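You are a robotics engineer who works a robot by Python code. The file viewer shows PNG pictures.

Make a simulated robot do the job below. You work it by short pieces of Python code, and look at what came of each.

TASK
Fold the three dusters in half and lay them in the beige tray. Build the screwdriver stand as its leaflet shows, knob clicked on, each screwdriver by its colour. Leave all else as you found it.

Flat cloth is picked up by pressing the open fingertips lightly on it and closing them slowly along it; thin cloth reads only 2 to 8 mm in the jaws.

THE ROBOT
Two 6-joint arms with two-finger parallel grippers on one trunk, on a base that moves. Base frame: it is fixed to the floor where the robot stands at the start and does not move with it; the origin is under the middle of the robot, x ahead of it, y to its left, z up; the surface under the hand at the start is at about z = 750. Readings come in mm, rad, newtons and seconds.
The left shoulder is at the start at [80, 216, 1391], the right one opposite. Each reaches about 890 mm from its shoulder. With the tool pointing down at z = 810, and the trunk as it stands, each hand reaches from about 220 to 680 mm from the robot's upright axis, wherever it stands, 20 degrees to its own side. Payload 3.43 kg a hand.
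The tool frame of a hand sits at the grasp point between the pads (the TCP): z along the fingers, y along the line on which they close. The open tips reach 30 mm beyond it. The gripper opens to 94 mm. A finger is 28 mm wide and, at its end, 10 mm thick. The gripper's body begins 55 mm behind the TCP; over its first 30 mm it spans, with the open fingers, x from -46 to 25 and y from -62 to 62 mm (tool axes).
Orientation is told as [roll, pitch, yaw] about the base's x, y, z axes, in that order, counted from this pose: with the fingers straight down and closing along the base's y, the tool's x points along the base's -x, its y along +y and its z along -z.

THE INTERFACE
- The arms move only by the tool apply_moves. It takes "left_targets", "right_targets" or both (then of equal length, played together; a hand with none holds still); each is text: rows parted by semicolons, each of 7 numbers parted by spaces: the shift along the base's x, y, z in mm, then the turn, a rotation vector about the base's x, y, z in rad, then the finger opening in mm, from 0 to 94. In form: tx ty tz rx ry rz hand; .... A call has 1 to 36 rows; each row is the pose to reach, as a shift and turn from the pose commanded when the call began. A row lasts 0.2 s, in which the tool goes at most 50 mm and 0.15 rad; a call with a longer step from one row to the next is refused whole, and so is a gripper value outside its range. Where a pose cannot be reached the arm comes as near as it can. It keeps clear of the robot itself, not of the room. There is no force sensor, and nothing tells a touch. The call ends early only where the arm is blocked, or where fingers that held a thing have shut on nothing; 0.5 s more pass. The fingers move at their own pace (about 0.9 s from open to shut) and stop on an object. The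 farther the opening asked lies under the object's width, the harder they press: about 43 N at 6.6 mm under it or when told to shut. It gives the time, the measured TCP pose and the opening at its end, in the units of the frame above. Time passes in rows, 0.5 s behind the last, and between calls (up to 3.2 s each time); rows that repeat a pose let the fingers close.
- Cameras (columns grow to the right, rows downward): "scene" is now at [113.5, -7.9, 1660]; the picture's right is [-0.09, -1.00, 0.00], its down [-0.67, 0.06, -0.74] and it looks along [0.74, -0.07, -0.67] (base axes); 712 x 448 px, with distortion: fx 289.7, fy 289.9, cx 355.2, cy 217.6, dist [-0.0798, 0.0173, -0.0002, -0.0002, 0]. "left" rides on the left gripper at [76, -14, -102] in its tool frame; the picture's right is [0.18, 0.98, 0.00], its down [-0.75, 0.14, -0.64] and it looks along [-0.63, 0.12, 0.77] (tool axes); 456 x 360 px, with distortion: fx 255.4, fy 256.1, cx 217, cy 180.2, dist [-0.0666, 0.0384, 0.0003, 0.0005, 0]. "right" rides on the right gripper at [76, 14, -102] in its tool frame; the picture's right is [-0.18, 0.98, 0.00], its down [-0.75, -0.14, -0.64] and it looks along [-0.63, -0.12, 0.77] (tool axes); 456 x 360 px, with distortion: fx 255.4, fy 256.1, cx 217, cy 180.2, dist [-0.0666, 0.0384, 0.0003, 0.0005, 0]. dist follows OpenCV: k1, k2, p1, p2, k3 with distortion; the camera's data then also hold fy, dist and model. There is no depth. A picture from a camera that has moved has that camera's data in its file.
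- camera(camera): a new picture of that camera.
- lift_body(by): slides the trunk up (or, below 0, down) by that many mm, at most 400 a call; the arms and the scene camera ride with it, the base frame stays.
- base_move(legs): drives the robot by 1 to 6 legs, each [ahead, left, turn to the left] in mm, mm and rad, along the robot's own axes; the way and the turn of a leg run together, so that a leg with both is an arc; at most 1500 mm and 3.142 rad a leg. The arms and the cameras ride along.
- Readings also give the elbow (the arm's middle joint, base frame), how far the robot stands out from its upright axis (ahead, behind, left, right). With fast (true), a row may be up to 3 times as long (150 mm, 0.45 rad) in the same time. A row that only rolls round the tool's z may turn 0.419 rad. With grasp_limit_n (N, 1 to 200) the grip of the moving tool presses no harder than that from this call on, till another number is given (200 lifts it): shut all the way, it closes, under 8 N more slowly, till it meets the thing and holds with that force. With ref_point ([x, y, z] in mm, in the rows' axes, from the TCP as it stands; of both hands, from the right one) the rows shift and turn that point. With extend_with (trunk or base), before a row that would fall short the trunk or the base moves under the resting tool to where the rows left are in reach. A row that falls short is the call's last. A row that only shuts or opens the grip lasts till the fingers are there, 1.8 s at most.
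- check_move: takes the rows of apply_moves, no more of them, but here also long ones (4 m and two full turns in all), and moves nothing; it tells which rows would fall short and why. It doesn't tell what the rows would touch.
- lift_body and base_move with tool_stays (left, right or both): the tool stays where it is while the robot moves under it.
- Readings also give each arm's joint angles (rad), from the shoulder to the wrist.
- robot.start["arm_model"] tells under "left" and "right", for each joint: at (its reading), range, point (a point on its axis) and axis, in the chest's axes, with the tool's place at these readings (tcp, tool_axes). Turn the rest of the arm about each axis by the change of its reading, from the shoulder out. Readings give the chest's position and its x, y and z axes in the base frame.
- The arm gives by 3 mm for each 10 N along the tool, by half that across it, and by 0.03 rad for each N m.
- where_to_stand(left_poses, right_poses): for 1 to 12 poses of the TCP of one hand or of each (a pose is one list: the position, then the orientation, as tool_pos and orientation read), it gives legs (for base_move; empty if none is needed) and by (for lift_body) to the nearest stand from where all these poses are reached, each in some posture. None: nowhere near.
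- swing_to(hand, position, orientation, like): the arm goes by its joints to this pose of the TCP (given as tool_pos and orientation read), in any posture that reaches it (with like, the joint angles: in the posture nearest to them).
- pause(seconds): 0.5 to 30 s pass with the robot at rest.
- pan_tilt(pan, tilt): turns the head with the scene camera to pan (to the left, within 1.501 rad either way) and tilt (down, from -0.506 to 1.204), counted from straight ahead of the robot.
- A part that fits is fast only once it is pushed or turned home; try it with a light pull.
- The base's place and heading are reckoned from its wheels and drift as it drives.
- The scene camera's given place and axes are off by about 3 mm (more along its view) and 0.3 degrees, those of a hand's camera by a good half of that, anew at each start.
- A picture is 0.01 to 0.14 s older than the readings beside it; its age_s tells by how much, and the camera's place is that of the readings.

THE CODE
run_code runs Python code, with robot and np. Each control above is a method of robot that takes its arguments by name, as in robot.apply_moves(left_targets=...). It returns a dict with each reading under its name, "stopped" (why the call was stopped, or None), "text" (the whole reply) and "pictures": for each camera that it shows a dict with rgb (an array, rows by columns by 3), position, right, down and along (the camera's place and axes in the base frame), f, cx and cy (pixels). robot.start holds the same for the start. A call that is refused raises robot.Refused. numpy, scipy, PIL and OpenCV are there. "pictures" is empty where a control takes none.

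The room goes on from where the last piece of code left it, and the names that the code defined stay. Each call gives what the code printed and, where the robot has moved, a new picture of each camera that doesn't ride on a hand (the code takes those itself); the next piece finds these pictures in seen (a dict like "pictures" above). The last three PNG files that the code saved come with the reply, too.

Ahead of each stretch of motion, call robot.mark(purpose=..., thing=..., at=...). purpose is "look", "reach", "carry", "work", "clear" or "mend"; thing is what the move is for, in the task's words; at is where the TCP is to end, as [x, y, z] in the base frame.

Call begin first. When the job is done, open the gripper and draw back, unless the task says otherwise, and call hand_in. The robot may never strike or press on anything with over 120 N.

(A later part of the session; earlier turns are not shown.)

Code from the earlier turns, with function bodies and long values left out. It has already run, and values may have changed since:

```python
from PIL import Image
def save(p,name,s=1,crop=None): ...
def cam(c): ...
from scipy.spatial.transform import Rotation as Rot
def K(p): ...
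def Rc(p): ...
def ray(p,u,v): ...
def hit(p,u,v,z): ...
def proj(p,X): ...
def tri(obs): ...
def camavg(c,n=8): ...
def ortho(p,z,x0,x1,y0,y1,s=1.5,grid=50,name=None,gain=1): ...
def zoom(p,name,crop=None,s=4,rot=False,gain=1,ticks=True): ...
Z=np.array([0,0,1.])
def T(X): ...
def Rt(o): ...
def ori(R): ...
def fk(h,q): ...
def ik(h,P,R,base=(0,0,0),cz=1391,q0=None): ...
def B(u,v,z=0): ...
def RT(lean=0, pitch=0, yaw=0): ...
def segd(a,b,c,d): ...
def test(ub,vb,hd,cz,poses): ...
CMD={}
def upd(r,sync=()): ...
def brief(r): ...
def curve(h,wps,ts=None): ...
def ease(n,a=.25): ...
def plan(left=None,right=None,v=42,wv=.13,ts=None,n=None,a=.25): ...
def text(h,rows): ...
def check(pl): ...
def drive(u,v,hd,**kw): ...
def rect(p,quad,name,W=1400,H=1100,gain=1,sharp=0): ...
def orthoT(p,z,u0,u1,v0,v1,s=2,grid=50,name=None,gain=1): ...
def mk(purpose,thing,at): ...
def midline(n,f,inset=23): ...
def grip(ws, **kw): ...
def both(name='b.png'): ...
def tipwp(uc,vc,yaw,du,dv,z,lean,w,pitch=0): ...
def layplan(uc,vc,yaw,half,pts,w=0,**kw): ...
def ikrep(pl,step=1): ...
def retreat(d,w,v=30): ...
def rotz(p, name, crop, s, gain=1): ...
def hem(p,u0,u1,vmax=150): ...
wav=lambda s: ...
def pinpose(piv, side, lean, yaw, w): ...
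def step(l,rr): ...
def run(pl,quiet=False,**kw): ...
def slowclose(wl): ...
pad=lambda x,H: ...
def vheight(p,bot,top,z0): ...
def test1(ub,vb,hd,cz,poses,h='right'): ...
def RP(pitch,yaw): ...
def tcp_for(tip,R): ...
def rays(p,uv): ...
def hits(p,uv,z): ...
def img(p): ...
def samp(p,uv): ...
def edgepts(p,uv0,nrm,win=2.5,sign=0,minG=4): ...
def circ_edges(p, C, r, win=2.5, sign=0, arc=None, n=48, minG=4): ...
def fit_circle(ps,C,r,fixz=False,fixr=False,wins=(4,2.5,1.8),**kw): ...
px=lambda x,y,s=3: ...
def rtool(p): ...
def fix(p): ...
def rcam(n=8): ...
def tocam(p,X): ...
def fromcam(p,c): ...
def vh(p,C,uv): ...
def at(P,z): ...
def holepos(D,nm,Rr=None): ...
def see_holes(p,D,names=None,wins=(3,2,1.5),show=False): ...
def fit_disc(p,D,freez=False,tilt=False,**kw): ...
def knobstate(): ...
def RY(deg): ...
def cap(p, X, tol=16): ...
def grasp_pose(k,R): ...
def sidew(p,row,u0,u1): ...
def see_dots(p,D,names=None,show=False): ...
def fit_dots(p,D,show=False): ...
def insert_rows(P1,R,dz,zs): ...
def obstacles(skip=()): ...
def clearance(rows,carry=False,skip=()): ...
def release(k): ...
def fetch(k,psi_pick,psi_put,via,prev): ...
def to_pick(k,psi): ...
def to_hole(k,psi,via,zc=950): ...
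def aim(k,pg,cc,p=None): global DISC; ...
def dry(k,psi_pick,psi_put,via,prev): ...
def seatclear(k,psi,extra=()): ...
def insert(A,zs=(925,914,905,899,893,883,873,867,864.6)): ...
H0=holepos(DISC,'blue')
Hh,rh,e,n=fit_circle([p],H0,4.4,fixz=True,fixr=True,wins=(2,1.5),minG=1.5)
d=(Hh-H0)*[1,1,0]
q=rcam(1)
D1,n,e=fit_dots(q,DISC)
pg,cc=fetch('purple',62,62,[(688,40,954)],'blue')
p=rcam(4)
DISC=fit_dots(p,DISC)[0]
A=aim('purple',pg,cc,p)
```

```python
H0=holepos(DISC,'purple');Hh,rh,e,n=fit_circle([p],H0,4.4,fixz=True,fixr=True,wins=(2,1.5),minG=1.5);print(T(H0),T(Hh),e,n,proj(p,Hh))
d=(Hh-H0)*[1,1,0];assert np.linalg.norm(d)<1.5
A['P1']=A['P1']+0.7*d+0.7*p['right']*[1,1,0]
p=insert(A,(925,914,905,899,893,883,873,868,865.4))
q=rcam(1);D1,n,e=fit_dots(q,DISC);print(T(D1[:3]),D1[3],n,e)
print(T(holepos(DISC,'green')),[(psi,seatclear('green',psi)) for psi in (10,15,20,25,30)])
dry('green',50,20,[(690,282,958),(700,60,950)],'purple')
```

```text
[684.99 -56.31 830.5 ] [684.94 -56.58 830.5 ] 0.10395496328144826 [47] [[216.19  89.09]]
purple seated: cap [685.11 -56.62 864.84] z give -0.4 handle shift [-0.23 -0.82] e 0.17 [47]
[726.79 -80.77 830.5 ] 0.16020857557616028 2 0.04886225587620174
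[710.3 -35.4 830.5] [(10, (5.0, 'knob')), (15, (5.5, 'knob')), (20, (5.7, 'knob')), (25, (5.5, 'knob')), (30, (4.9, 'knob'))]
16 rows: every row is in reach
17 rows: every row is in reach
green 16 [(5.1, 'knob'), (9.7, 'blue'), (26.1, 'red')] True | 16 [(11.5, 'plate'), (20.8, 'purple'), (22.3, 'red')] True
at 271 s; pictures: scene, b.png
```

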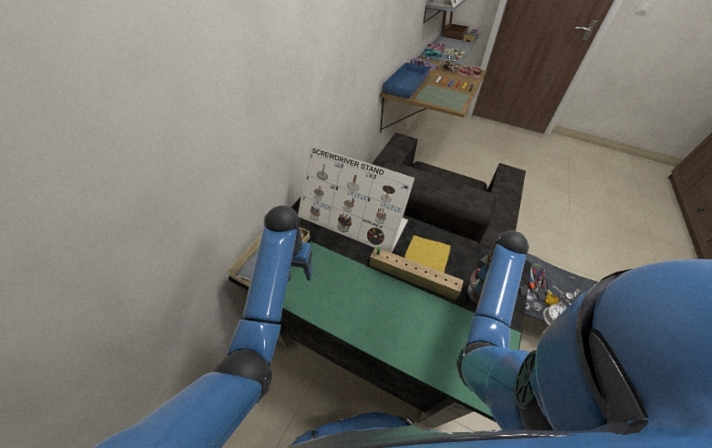

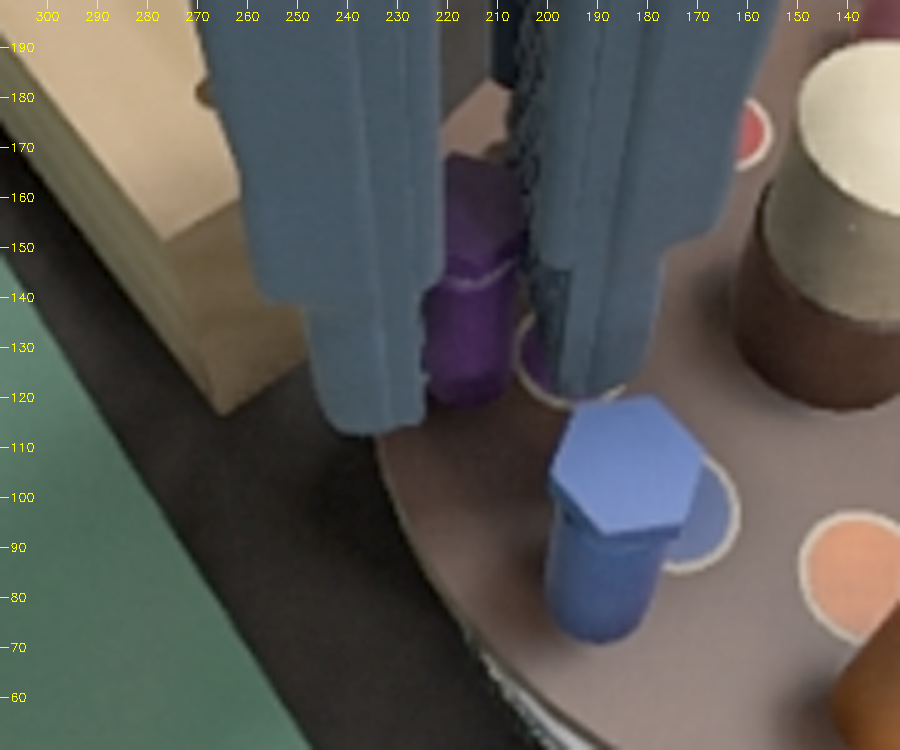

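```python
s=camavg('scene',4);zoom(s,'c.png',(280,130,480,310),5)
import inspect
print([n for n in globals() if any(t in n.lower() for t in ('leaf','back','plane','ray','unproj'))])
for uv in ((392,250),(302,217),(407,220)):
    try: print(uv,T(backproj(s,uv,751.7)))
    except Exception as e: print(e);break
```

```text
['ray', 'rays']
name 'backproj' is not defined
at 271 s; pictures: c.png
```

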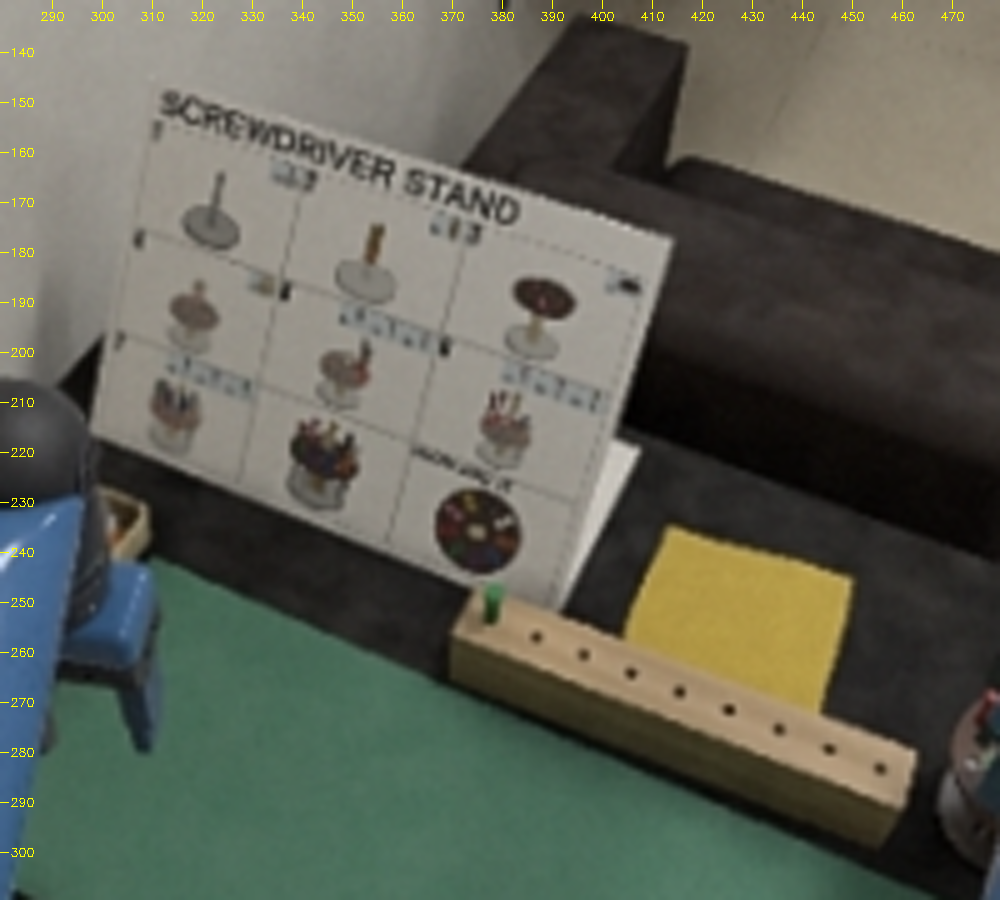

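```python
def onz(p,uv,z):
    try: d=ray(p,*uv)
    except TypeError: d=ray(p,uv)
    d=np.array(d).ravel()[-3:];return p['position']+d*(z-p['position'][2])/d[2]
for uv in ((391,252),(297.5,217),(407.5,220)): print(uv,T(onz(s,uv,751.7)))
for z in (900,950,1000): print(z,T(onz(s,(414,177.5),z)))
```

```text
(391, 252) [753.24 275.93 751.7 ]
(297.5, 217) [744.8  693.79 751.7 ]
(407.5, 220) [933.19 273.29 751.7 ]
900 [1028.05  300.05  900.  ]
950 [969.43 288.39 950.  ]
1000 [ 910.8   276.73 1000.  ]
at 271 s; pictures: none, as the robot has not moved
```

```python
release('purple')
pg,cc=fetch('green',55,20,[(690,282,952),(700,60,948)],'purple')
p=rcam(4);DISC=fit_dots(p,DISC)[0];A=aim('green',pg,cc,p);_=rotz(p,'c.png',(60,0,330,200),4,1.4)
```

```text
to rack 16 [(5.1, 'knob'), (9.7, 'blue'), (26.1, 'red')]
16 rows: every row is in reach
to disc 17 [(11.5, 'plate'), (20.8, 'purple'), (22.3, 'red')]
18 rows: every row is in reach
width 12.9 [688.65 294.48 857.6 ]
in hand vs rack model (tool xy) [-2.34  0.3 ] e 0.08 [48]
disc [726.83 -80.39 830.5 ] 0.162 3 0.06
handle now (tool xy) [-0.01  0.09] e 0.06 [48]
corr [-0.29 -0.28  0.  ]
at 281 s; pictures: scene, a.png, c.png
```

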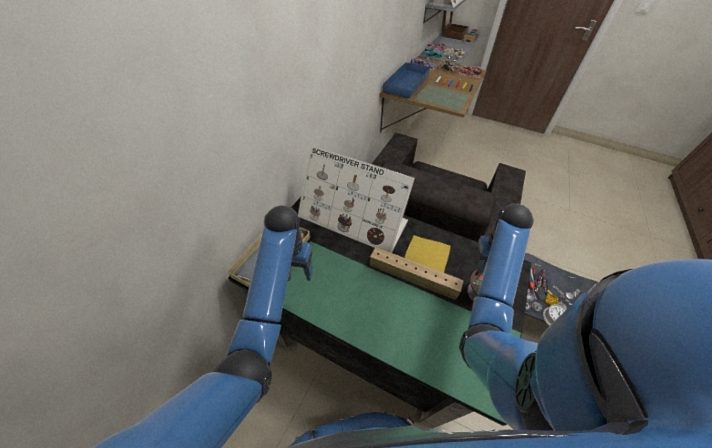

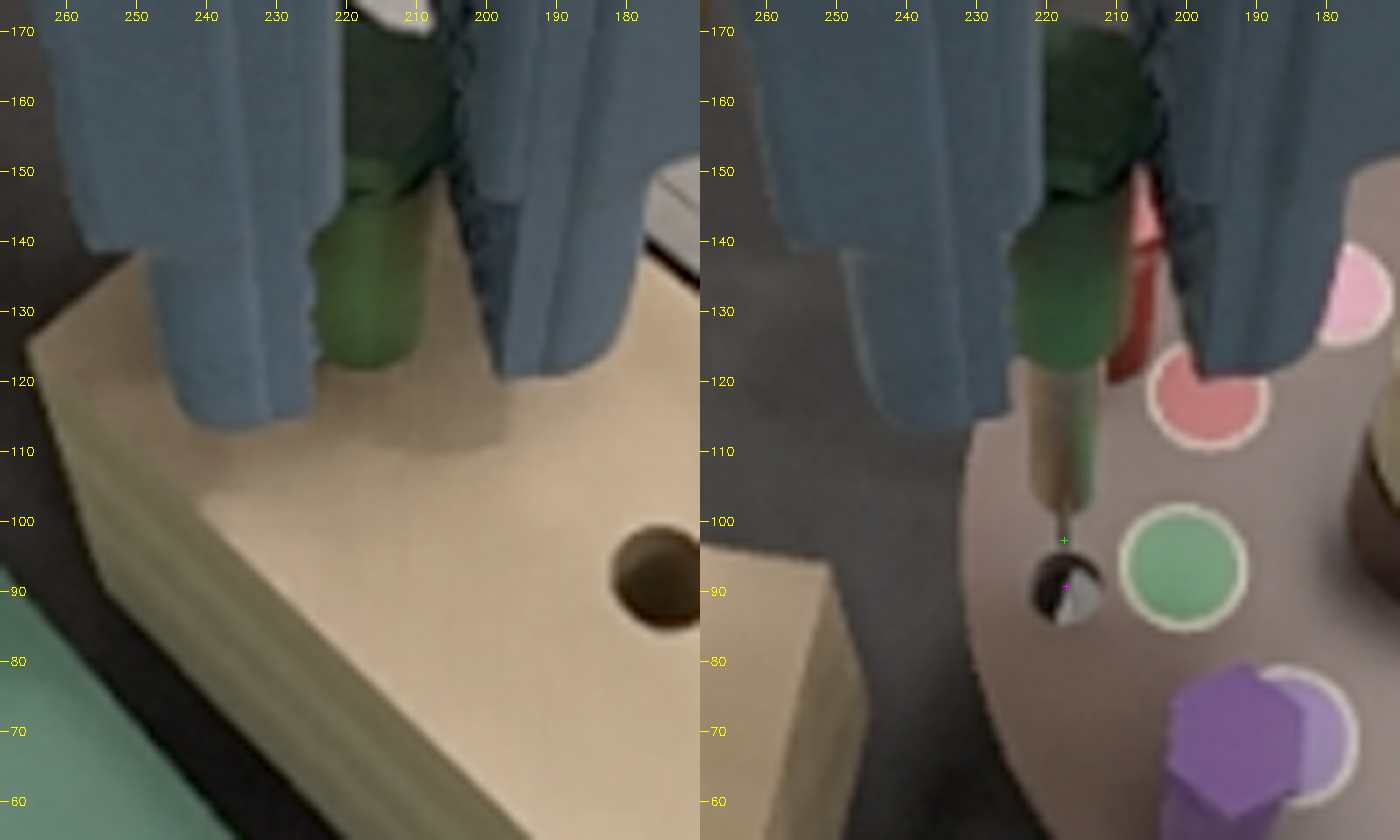

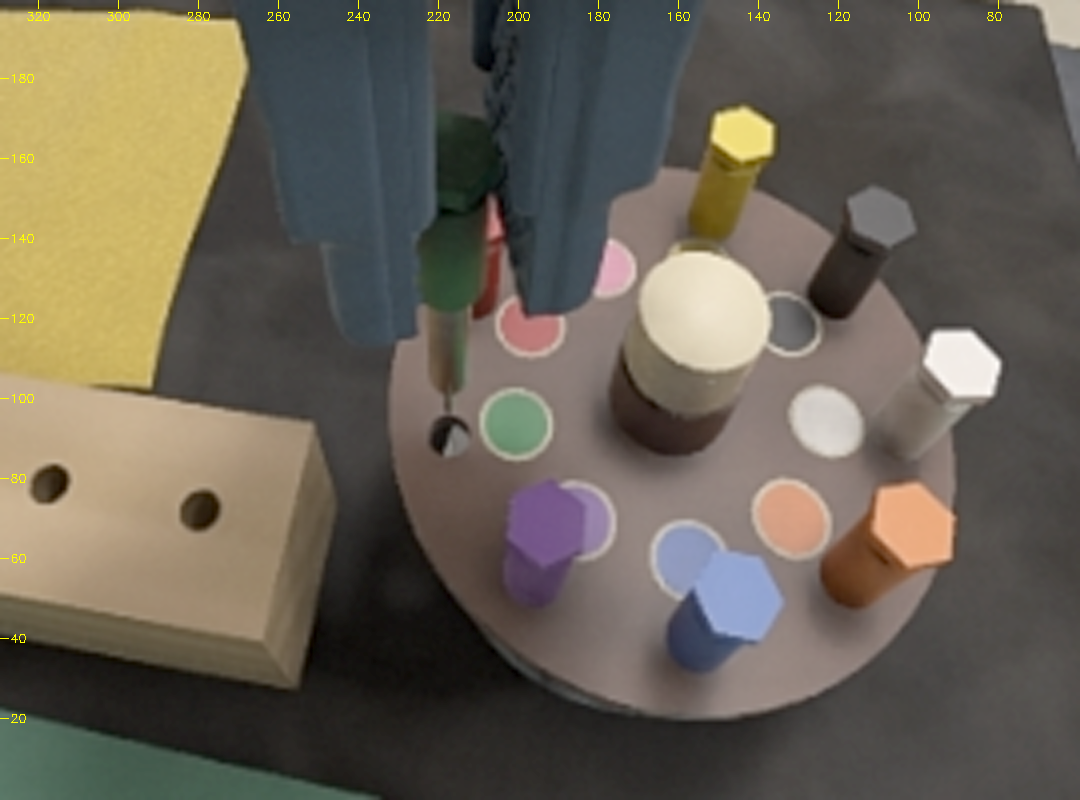

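```python
H0=holepos(DISC,'green');Hh,rh,e,n=fit_circle([p],H0,4.4,fixz=True,fixr=True,wins=(2,1.5),minG=1.5);print(T(H0),T(Hh),e,n,proj(p,Hh))
d=(Hh-H0)*[1,1,0];assert np.linalg.norm(d)<1.5
A['P1']=A['P1']+0.7*d
p=insert(A,(925,914,905,899,893,883,873,868,865.4))
P0,R0_,_=CMD['right'];print(T(P0))
old=CMD['right'];CMD['right']=(P0,R0_,21)
rows=[(P0+Z*h,R0_,21) for h in (12,29,50)]
CMD['right']=rows[-1];rows+=plan(right=[(B(665,-45,955),R0_,45),(B(610,-60,962),R0_,60)],v=40)['right'];CMD['right']=(P0,R0_,21)
print(clearance(rows,skip=('green',)));CMD['right']=old
print(check({'right':rows})['text'])
```

```text
[710.99 -35.07 830.5 ] [710.84 -35.19 830.5 ] 0.08775411030886593 [48] [[217.04  90.54]]
green seated: cap [710.72 -34.76 865.14] z give -0.5 handle shift [ 0.34 -0.9 ] e 0.14 [48]
[708.47 -37.09 874.64]
[(5.5, 'knob'), (7.0, 'purple'), (10.8, 'red')]
7 rows: right hand would fall short: row 6, 7 (row 6: joint 5 at its end (1 is at the shoulder); short by 32.0 mm and 0.0 rad; the last pose is in reach with the trunk moved by 50.0 mm; with extend_with the robot looks for a place from which the rows are in reach)
right hand would fall short: row 6, 7 (row 6: joint 5 at its end (1 is at the shoulder); short by 32.0 mm and 0.0 rad; the last pose is in reach with the trunk moved by 50.0 mm; with extend_with the robot looks for a place from which the rows are in reach)
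at 283 s; pictures: scene, b.png
```

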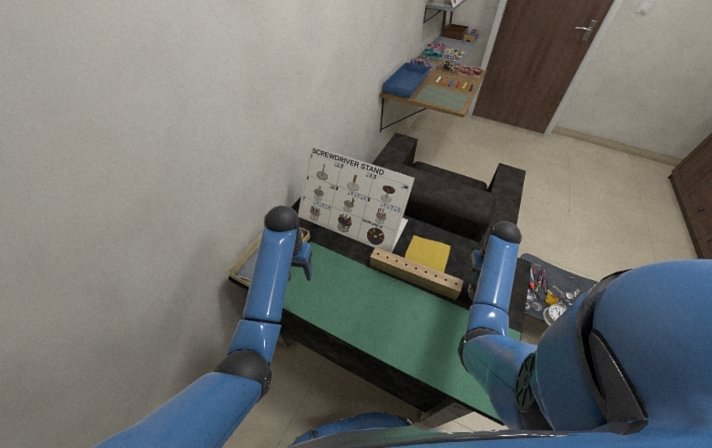

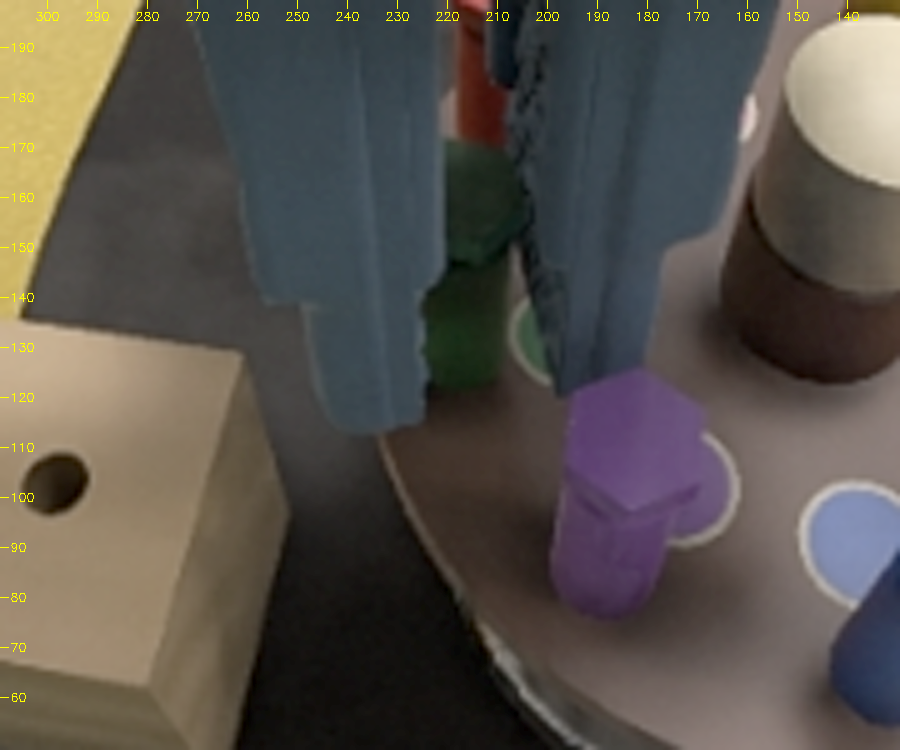

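```python
vy=B(0,1,0)-B(0,0,0)
old=CMD['right']
rows=[(P0+Z*h,R0_,21) for h in (12,29,50)]
CMD['right']=rows[-1]
Rm=Rot.from_rotvec(-.12*vy).as_matrix()@R0_;Re=Rot.from_rotvec(-.36*vy).as_matrix()@R0_
rows+=plan(right=[(B(690,-37,960),Rm,45),(B(635,-37,985),Re,60)],v=40)['right'];CMD['right']=old
t=check({'right':rows})['text'];assert 'every row' in t
release('green')
mk("clear","screwdriver stand",rows[-1][0]);r=run({'right':rows},quiet=True)
print(T(np.array(r['right_tool_pos'])),r['right_gripper_width'],r['left_gripper_width'])
p=rcam(4);rotz(p,'a.png',(0,0,456,360),3,1.3)
s=camavg('scene',4);_=zoom(s,'b.png',(200,130,580,430),3)
```

```text
7 rows: every row is in reach
[635.67 -36.13 986.2 ] 58.5 60.7
at 286 s; pictures: scene, a.png, b.png
```

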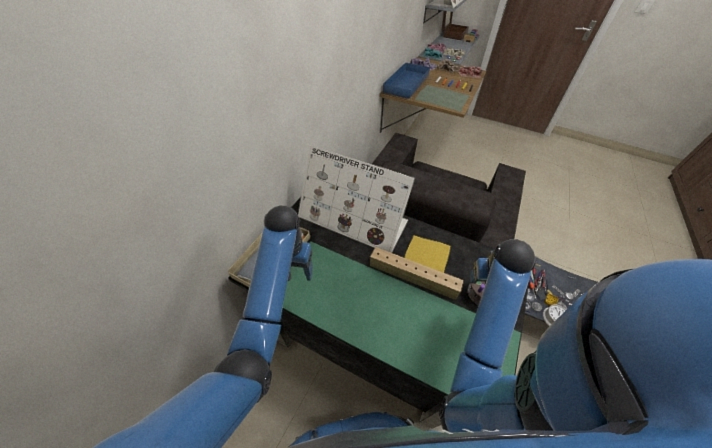

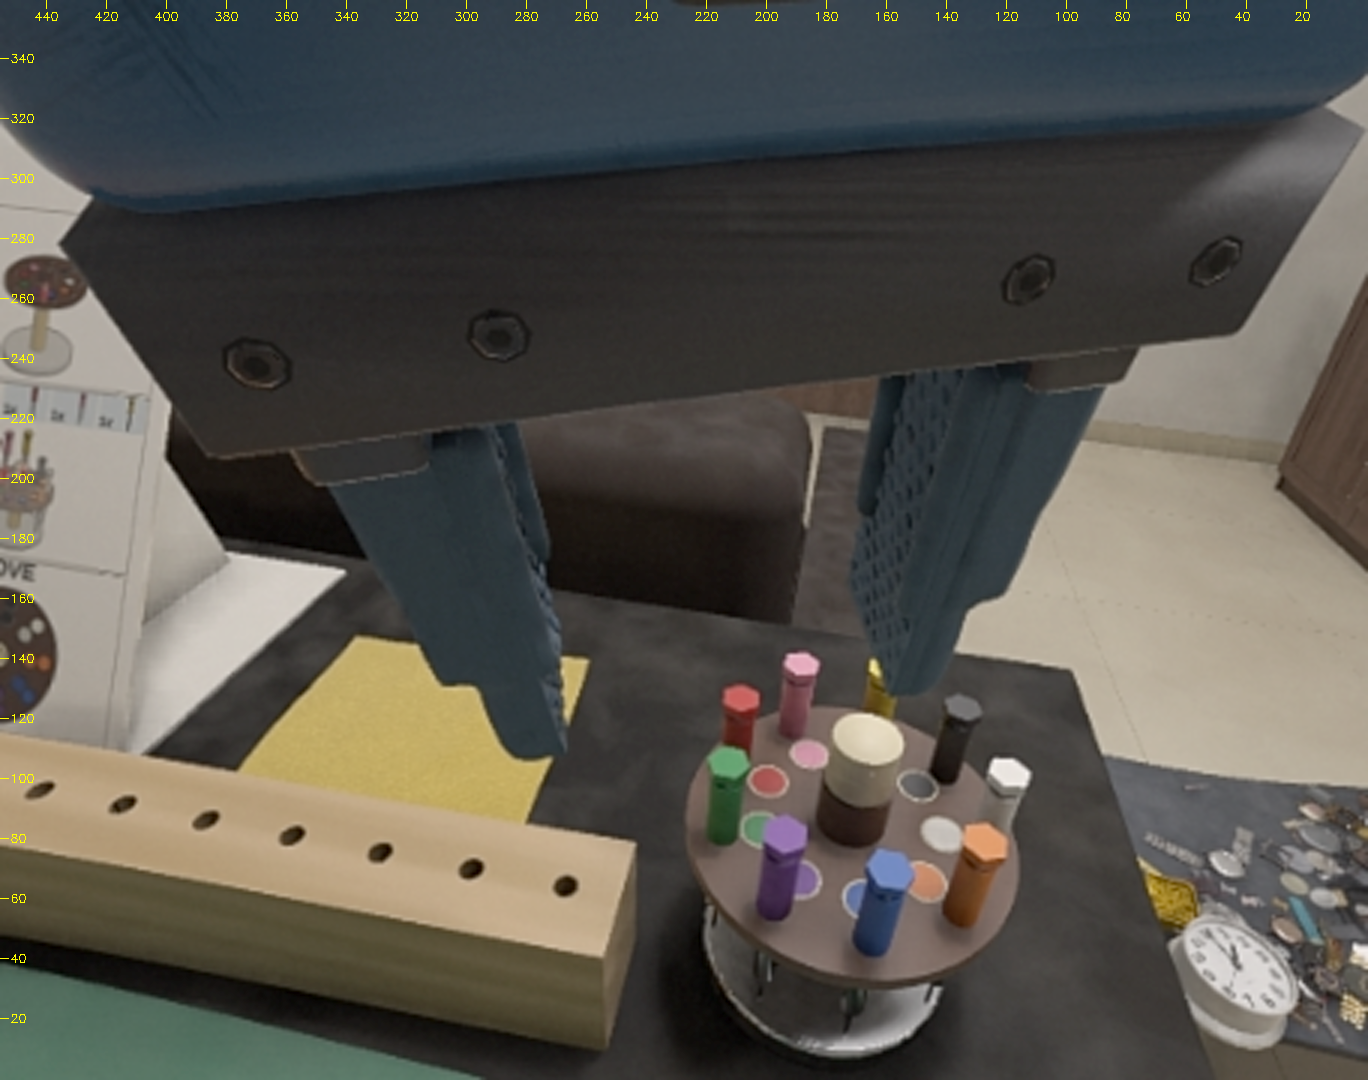

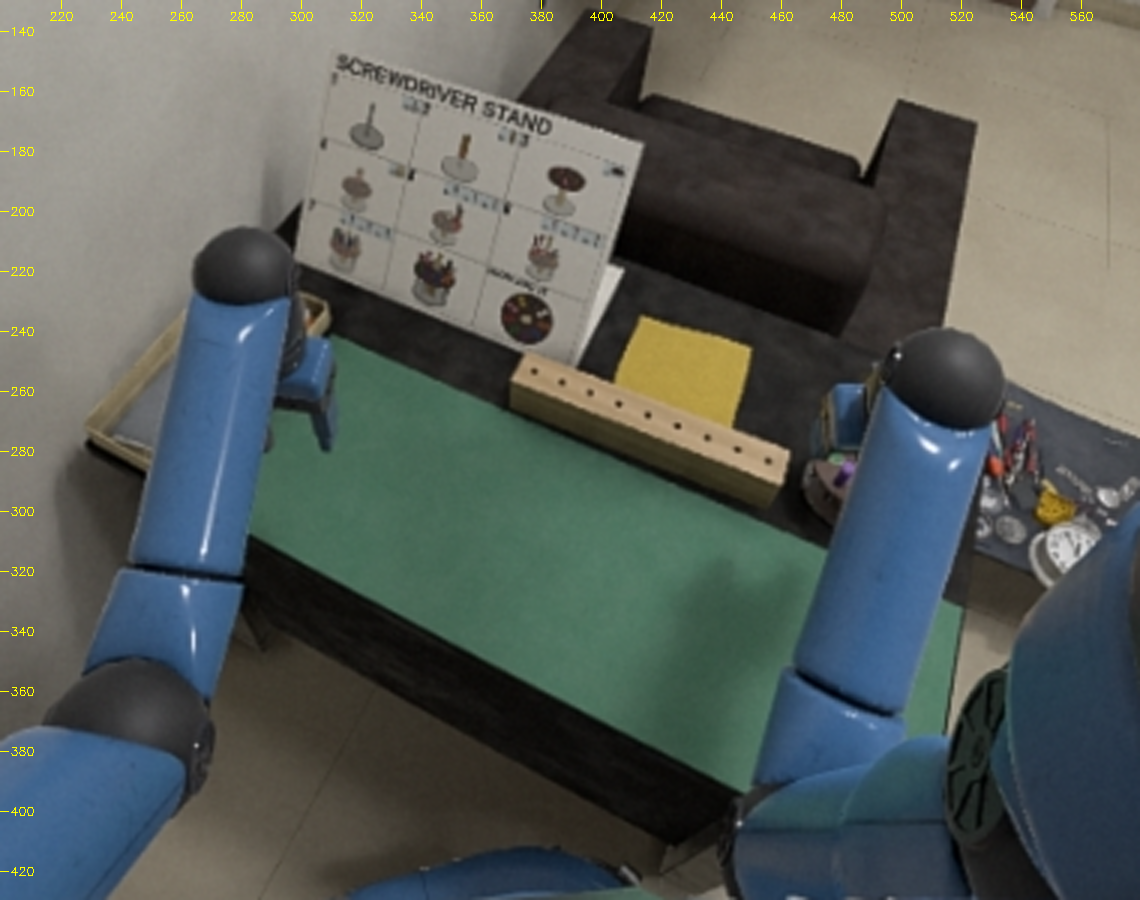

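```python
l=camavg('left',4);Image.fromarray(np.ascontiguousarray(l['rgb'][::-1,::-1])).resize((1140,900),Image.LANCZOS).save('a.png')
p=rcam(4);_=rotz(p,'b.png',(100,0,240,150),7,1.4)
```

```text
at 286 s; pictures: a.png, b.png
```

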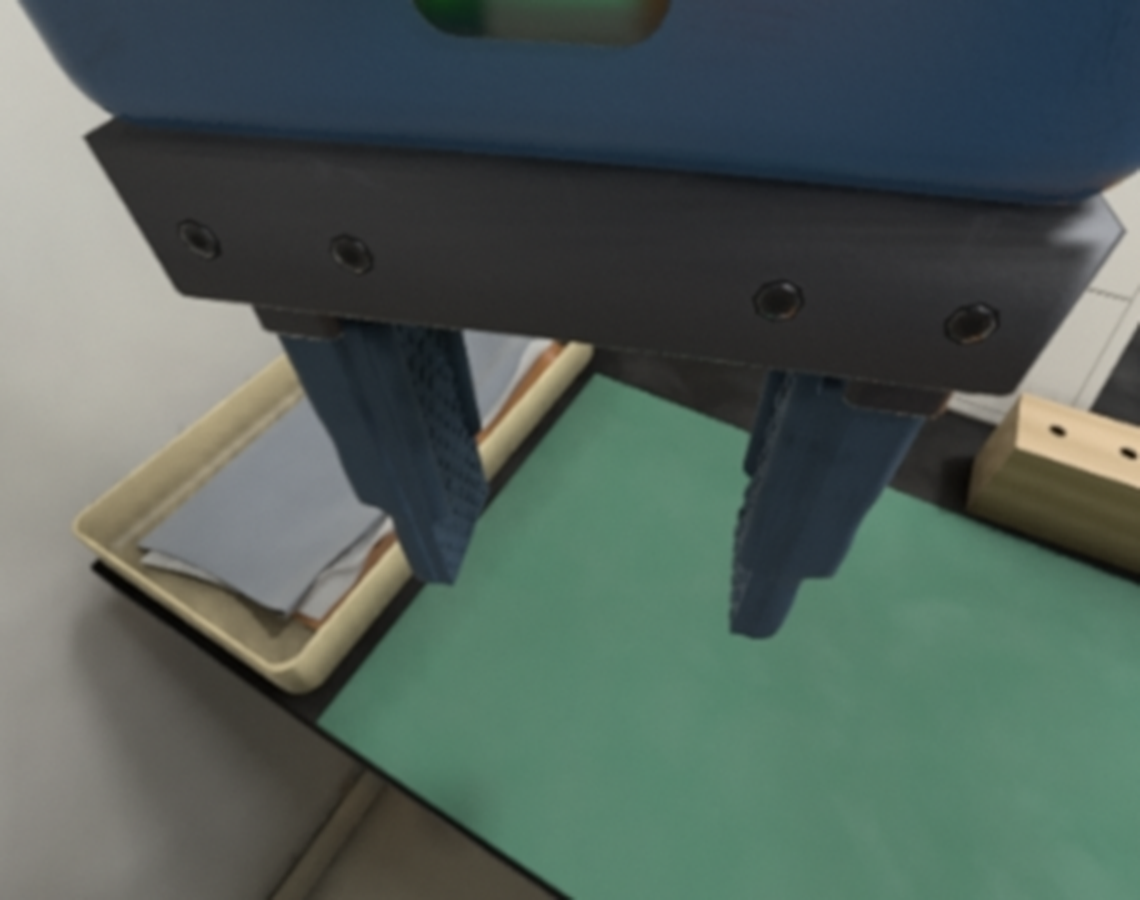

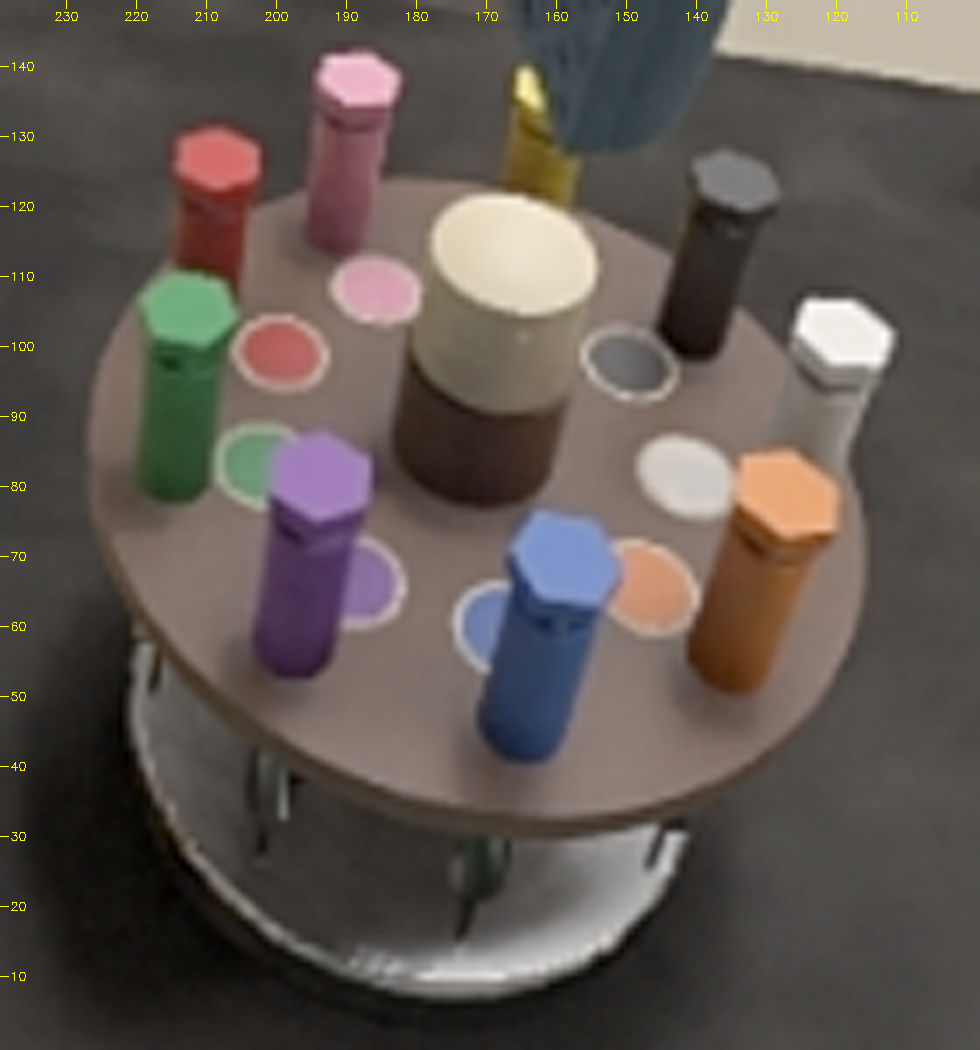

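Request:
hand_in()

```text
Handed in.
```

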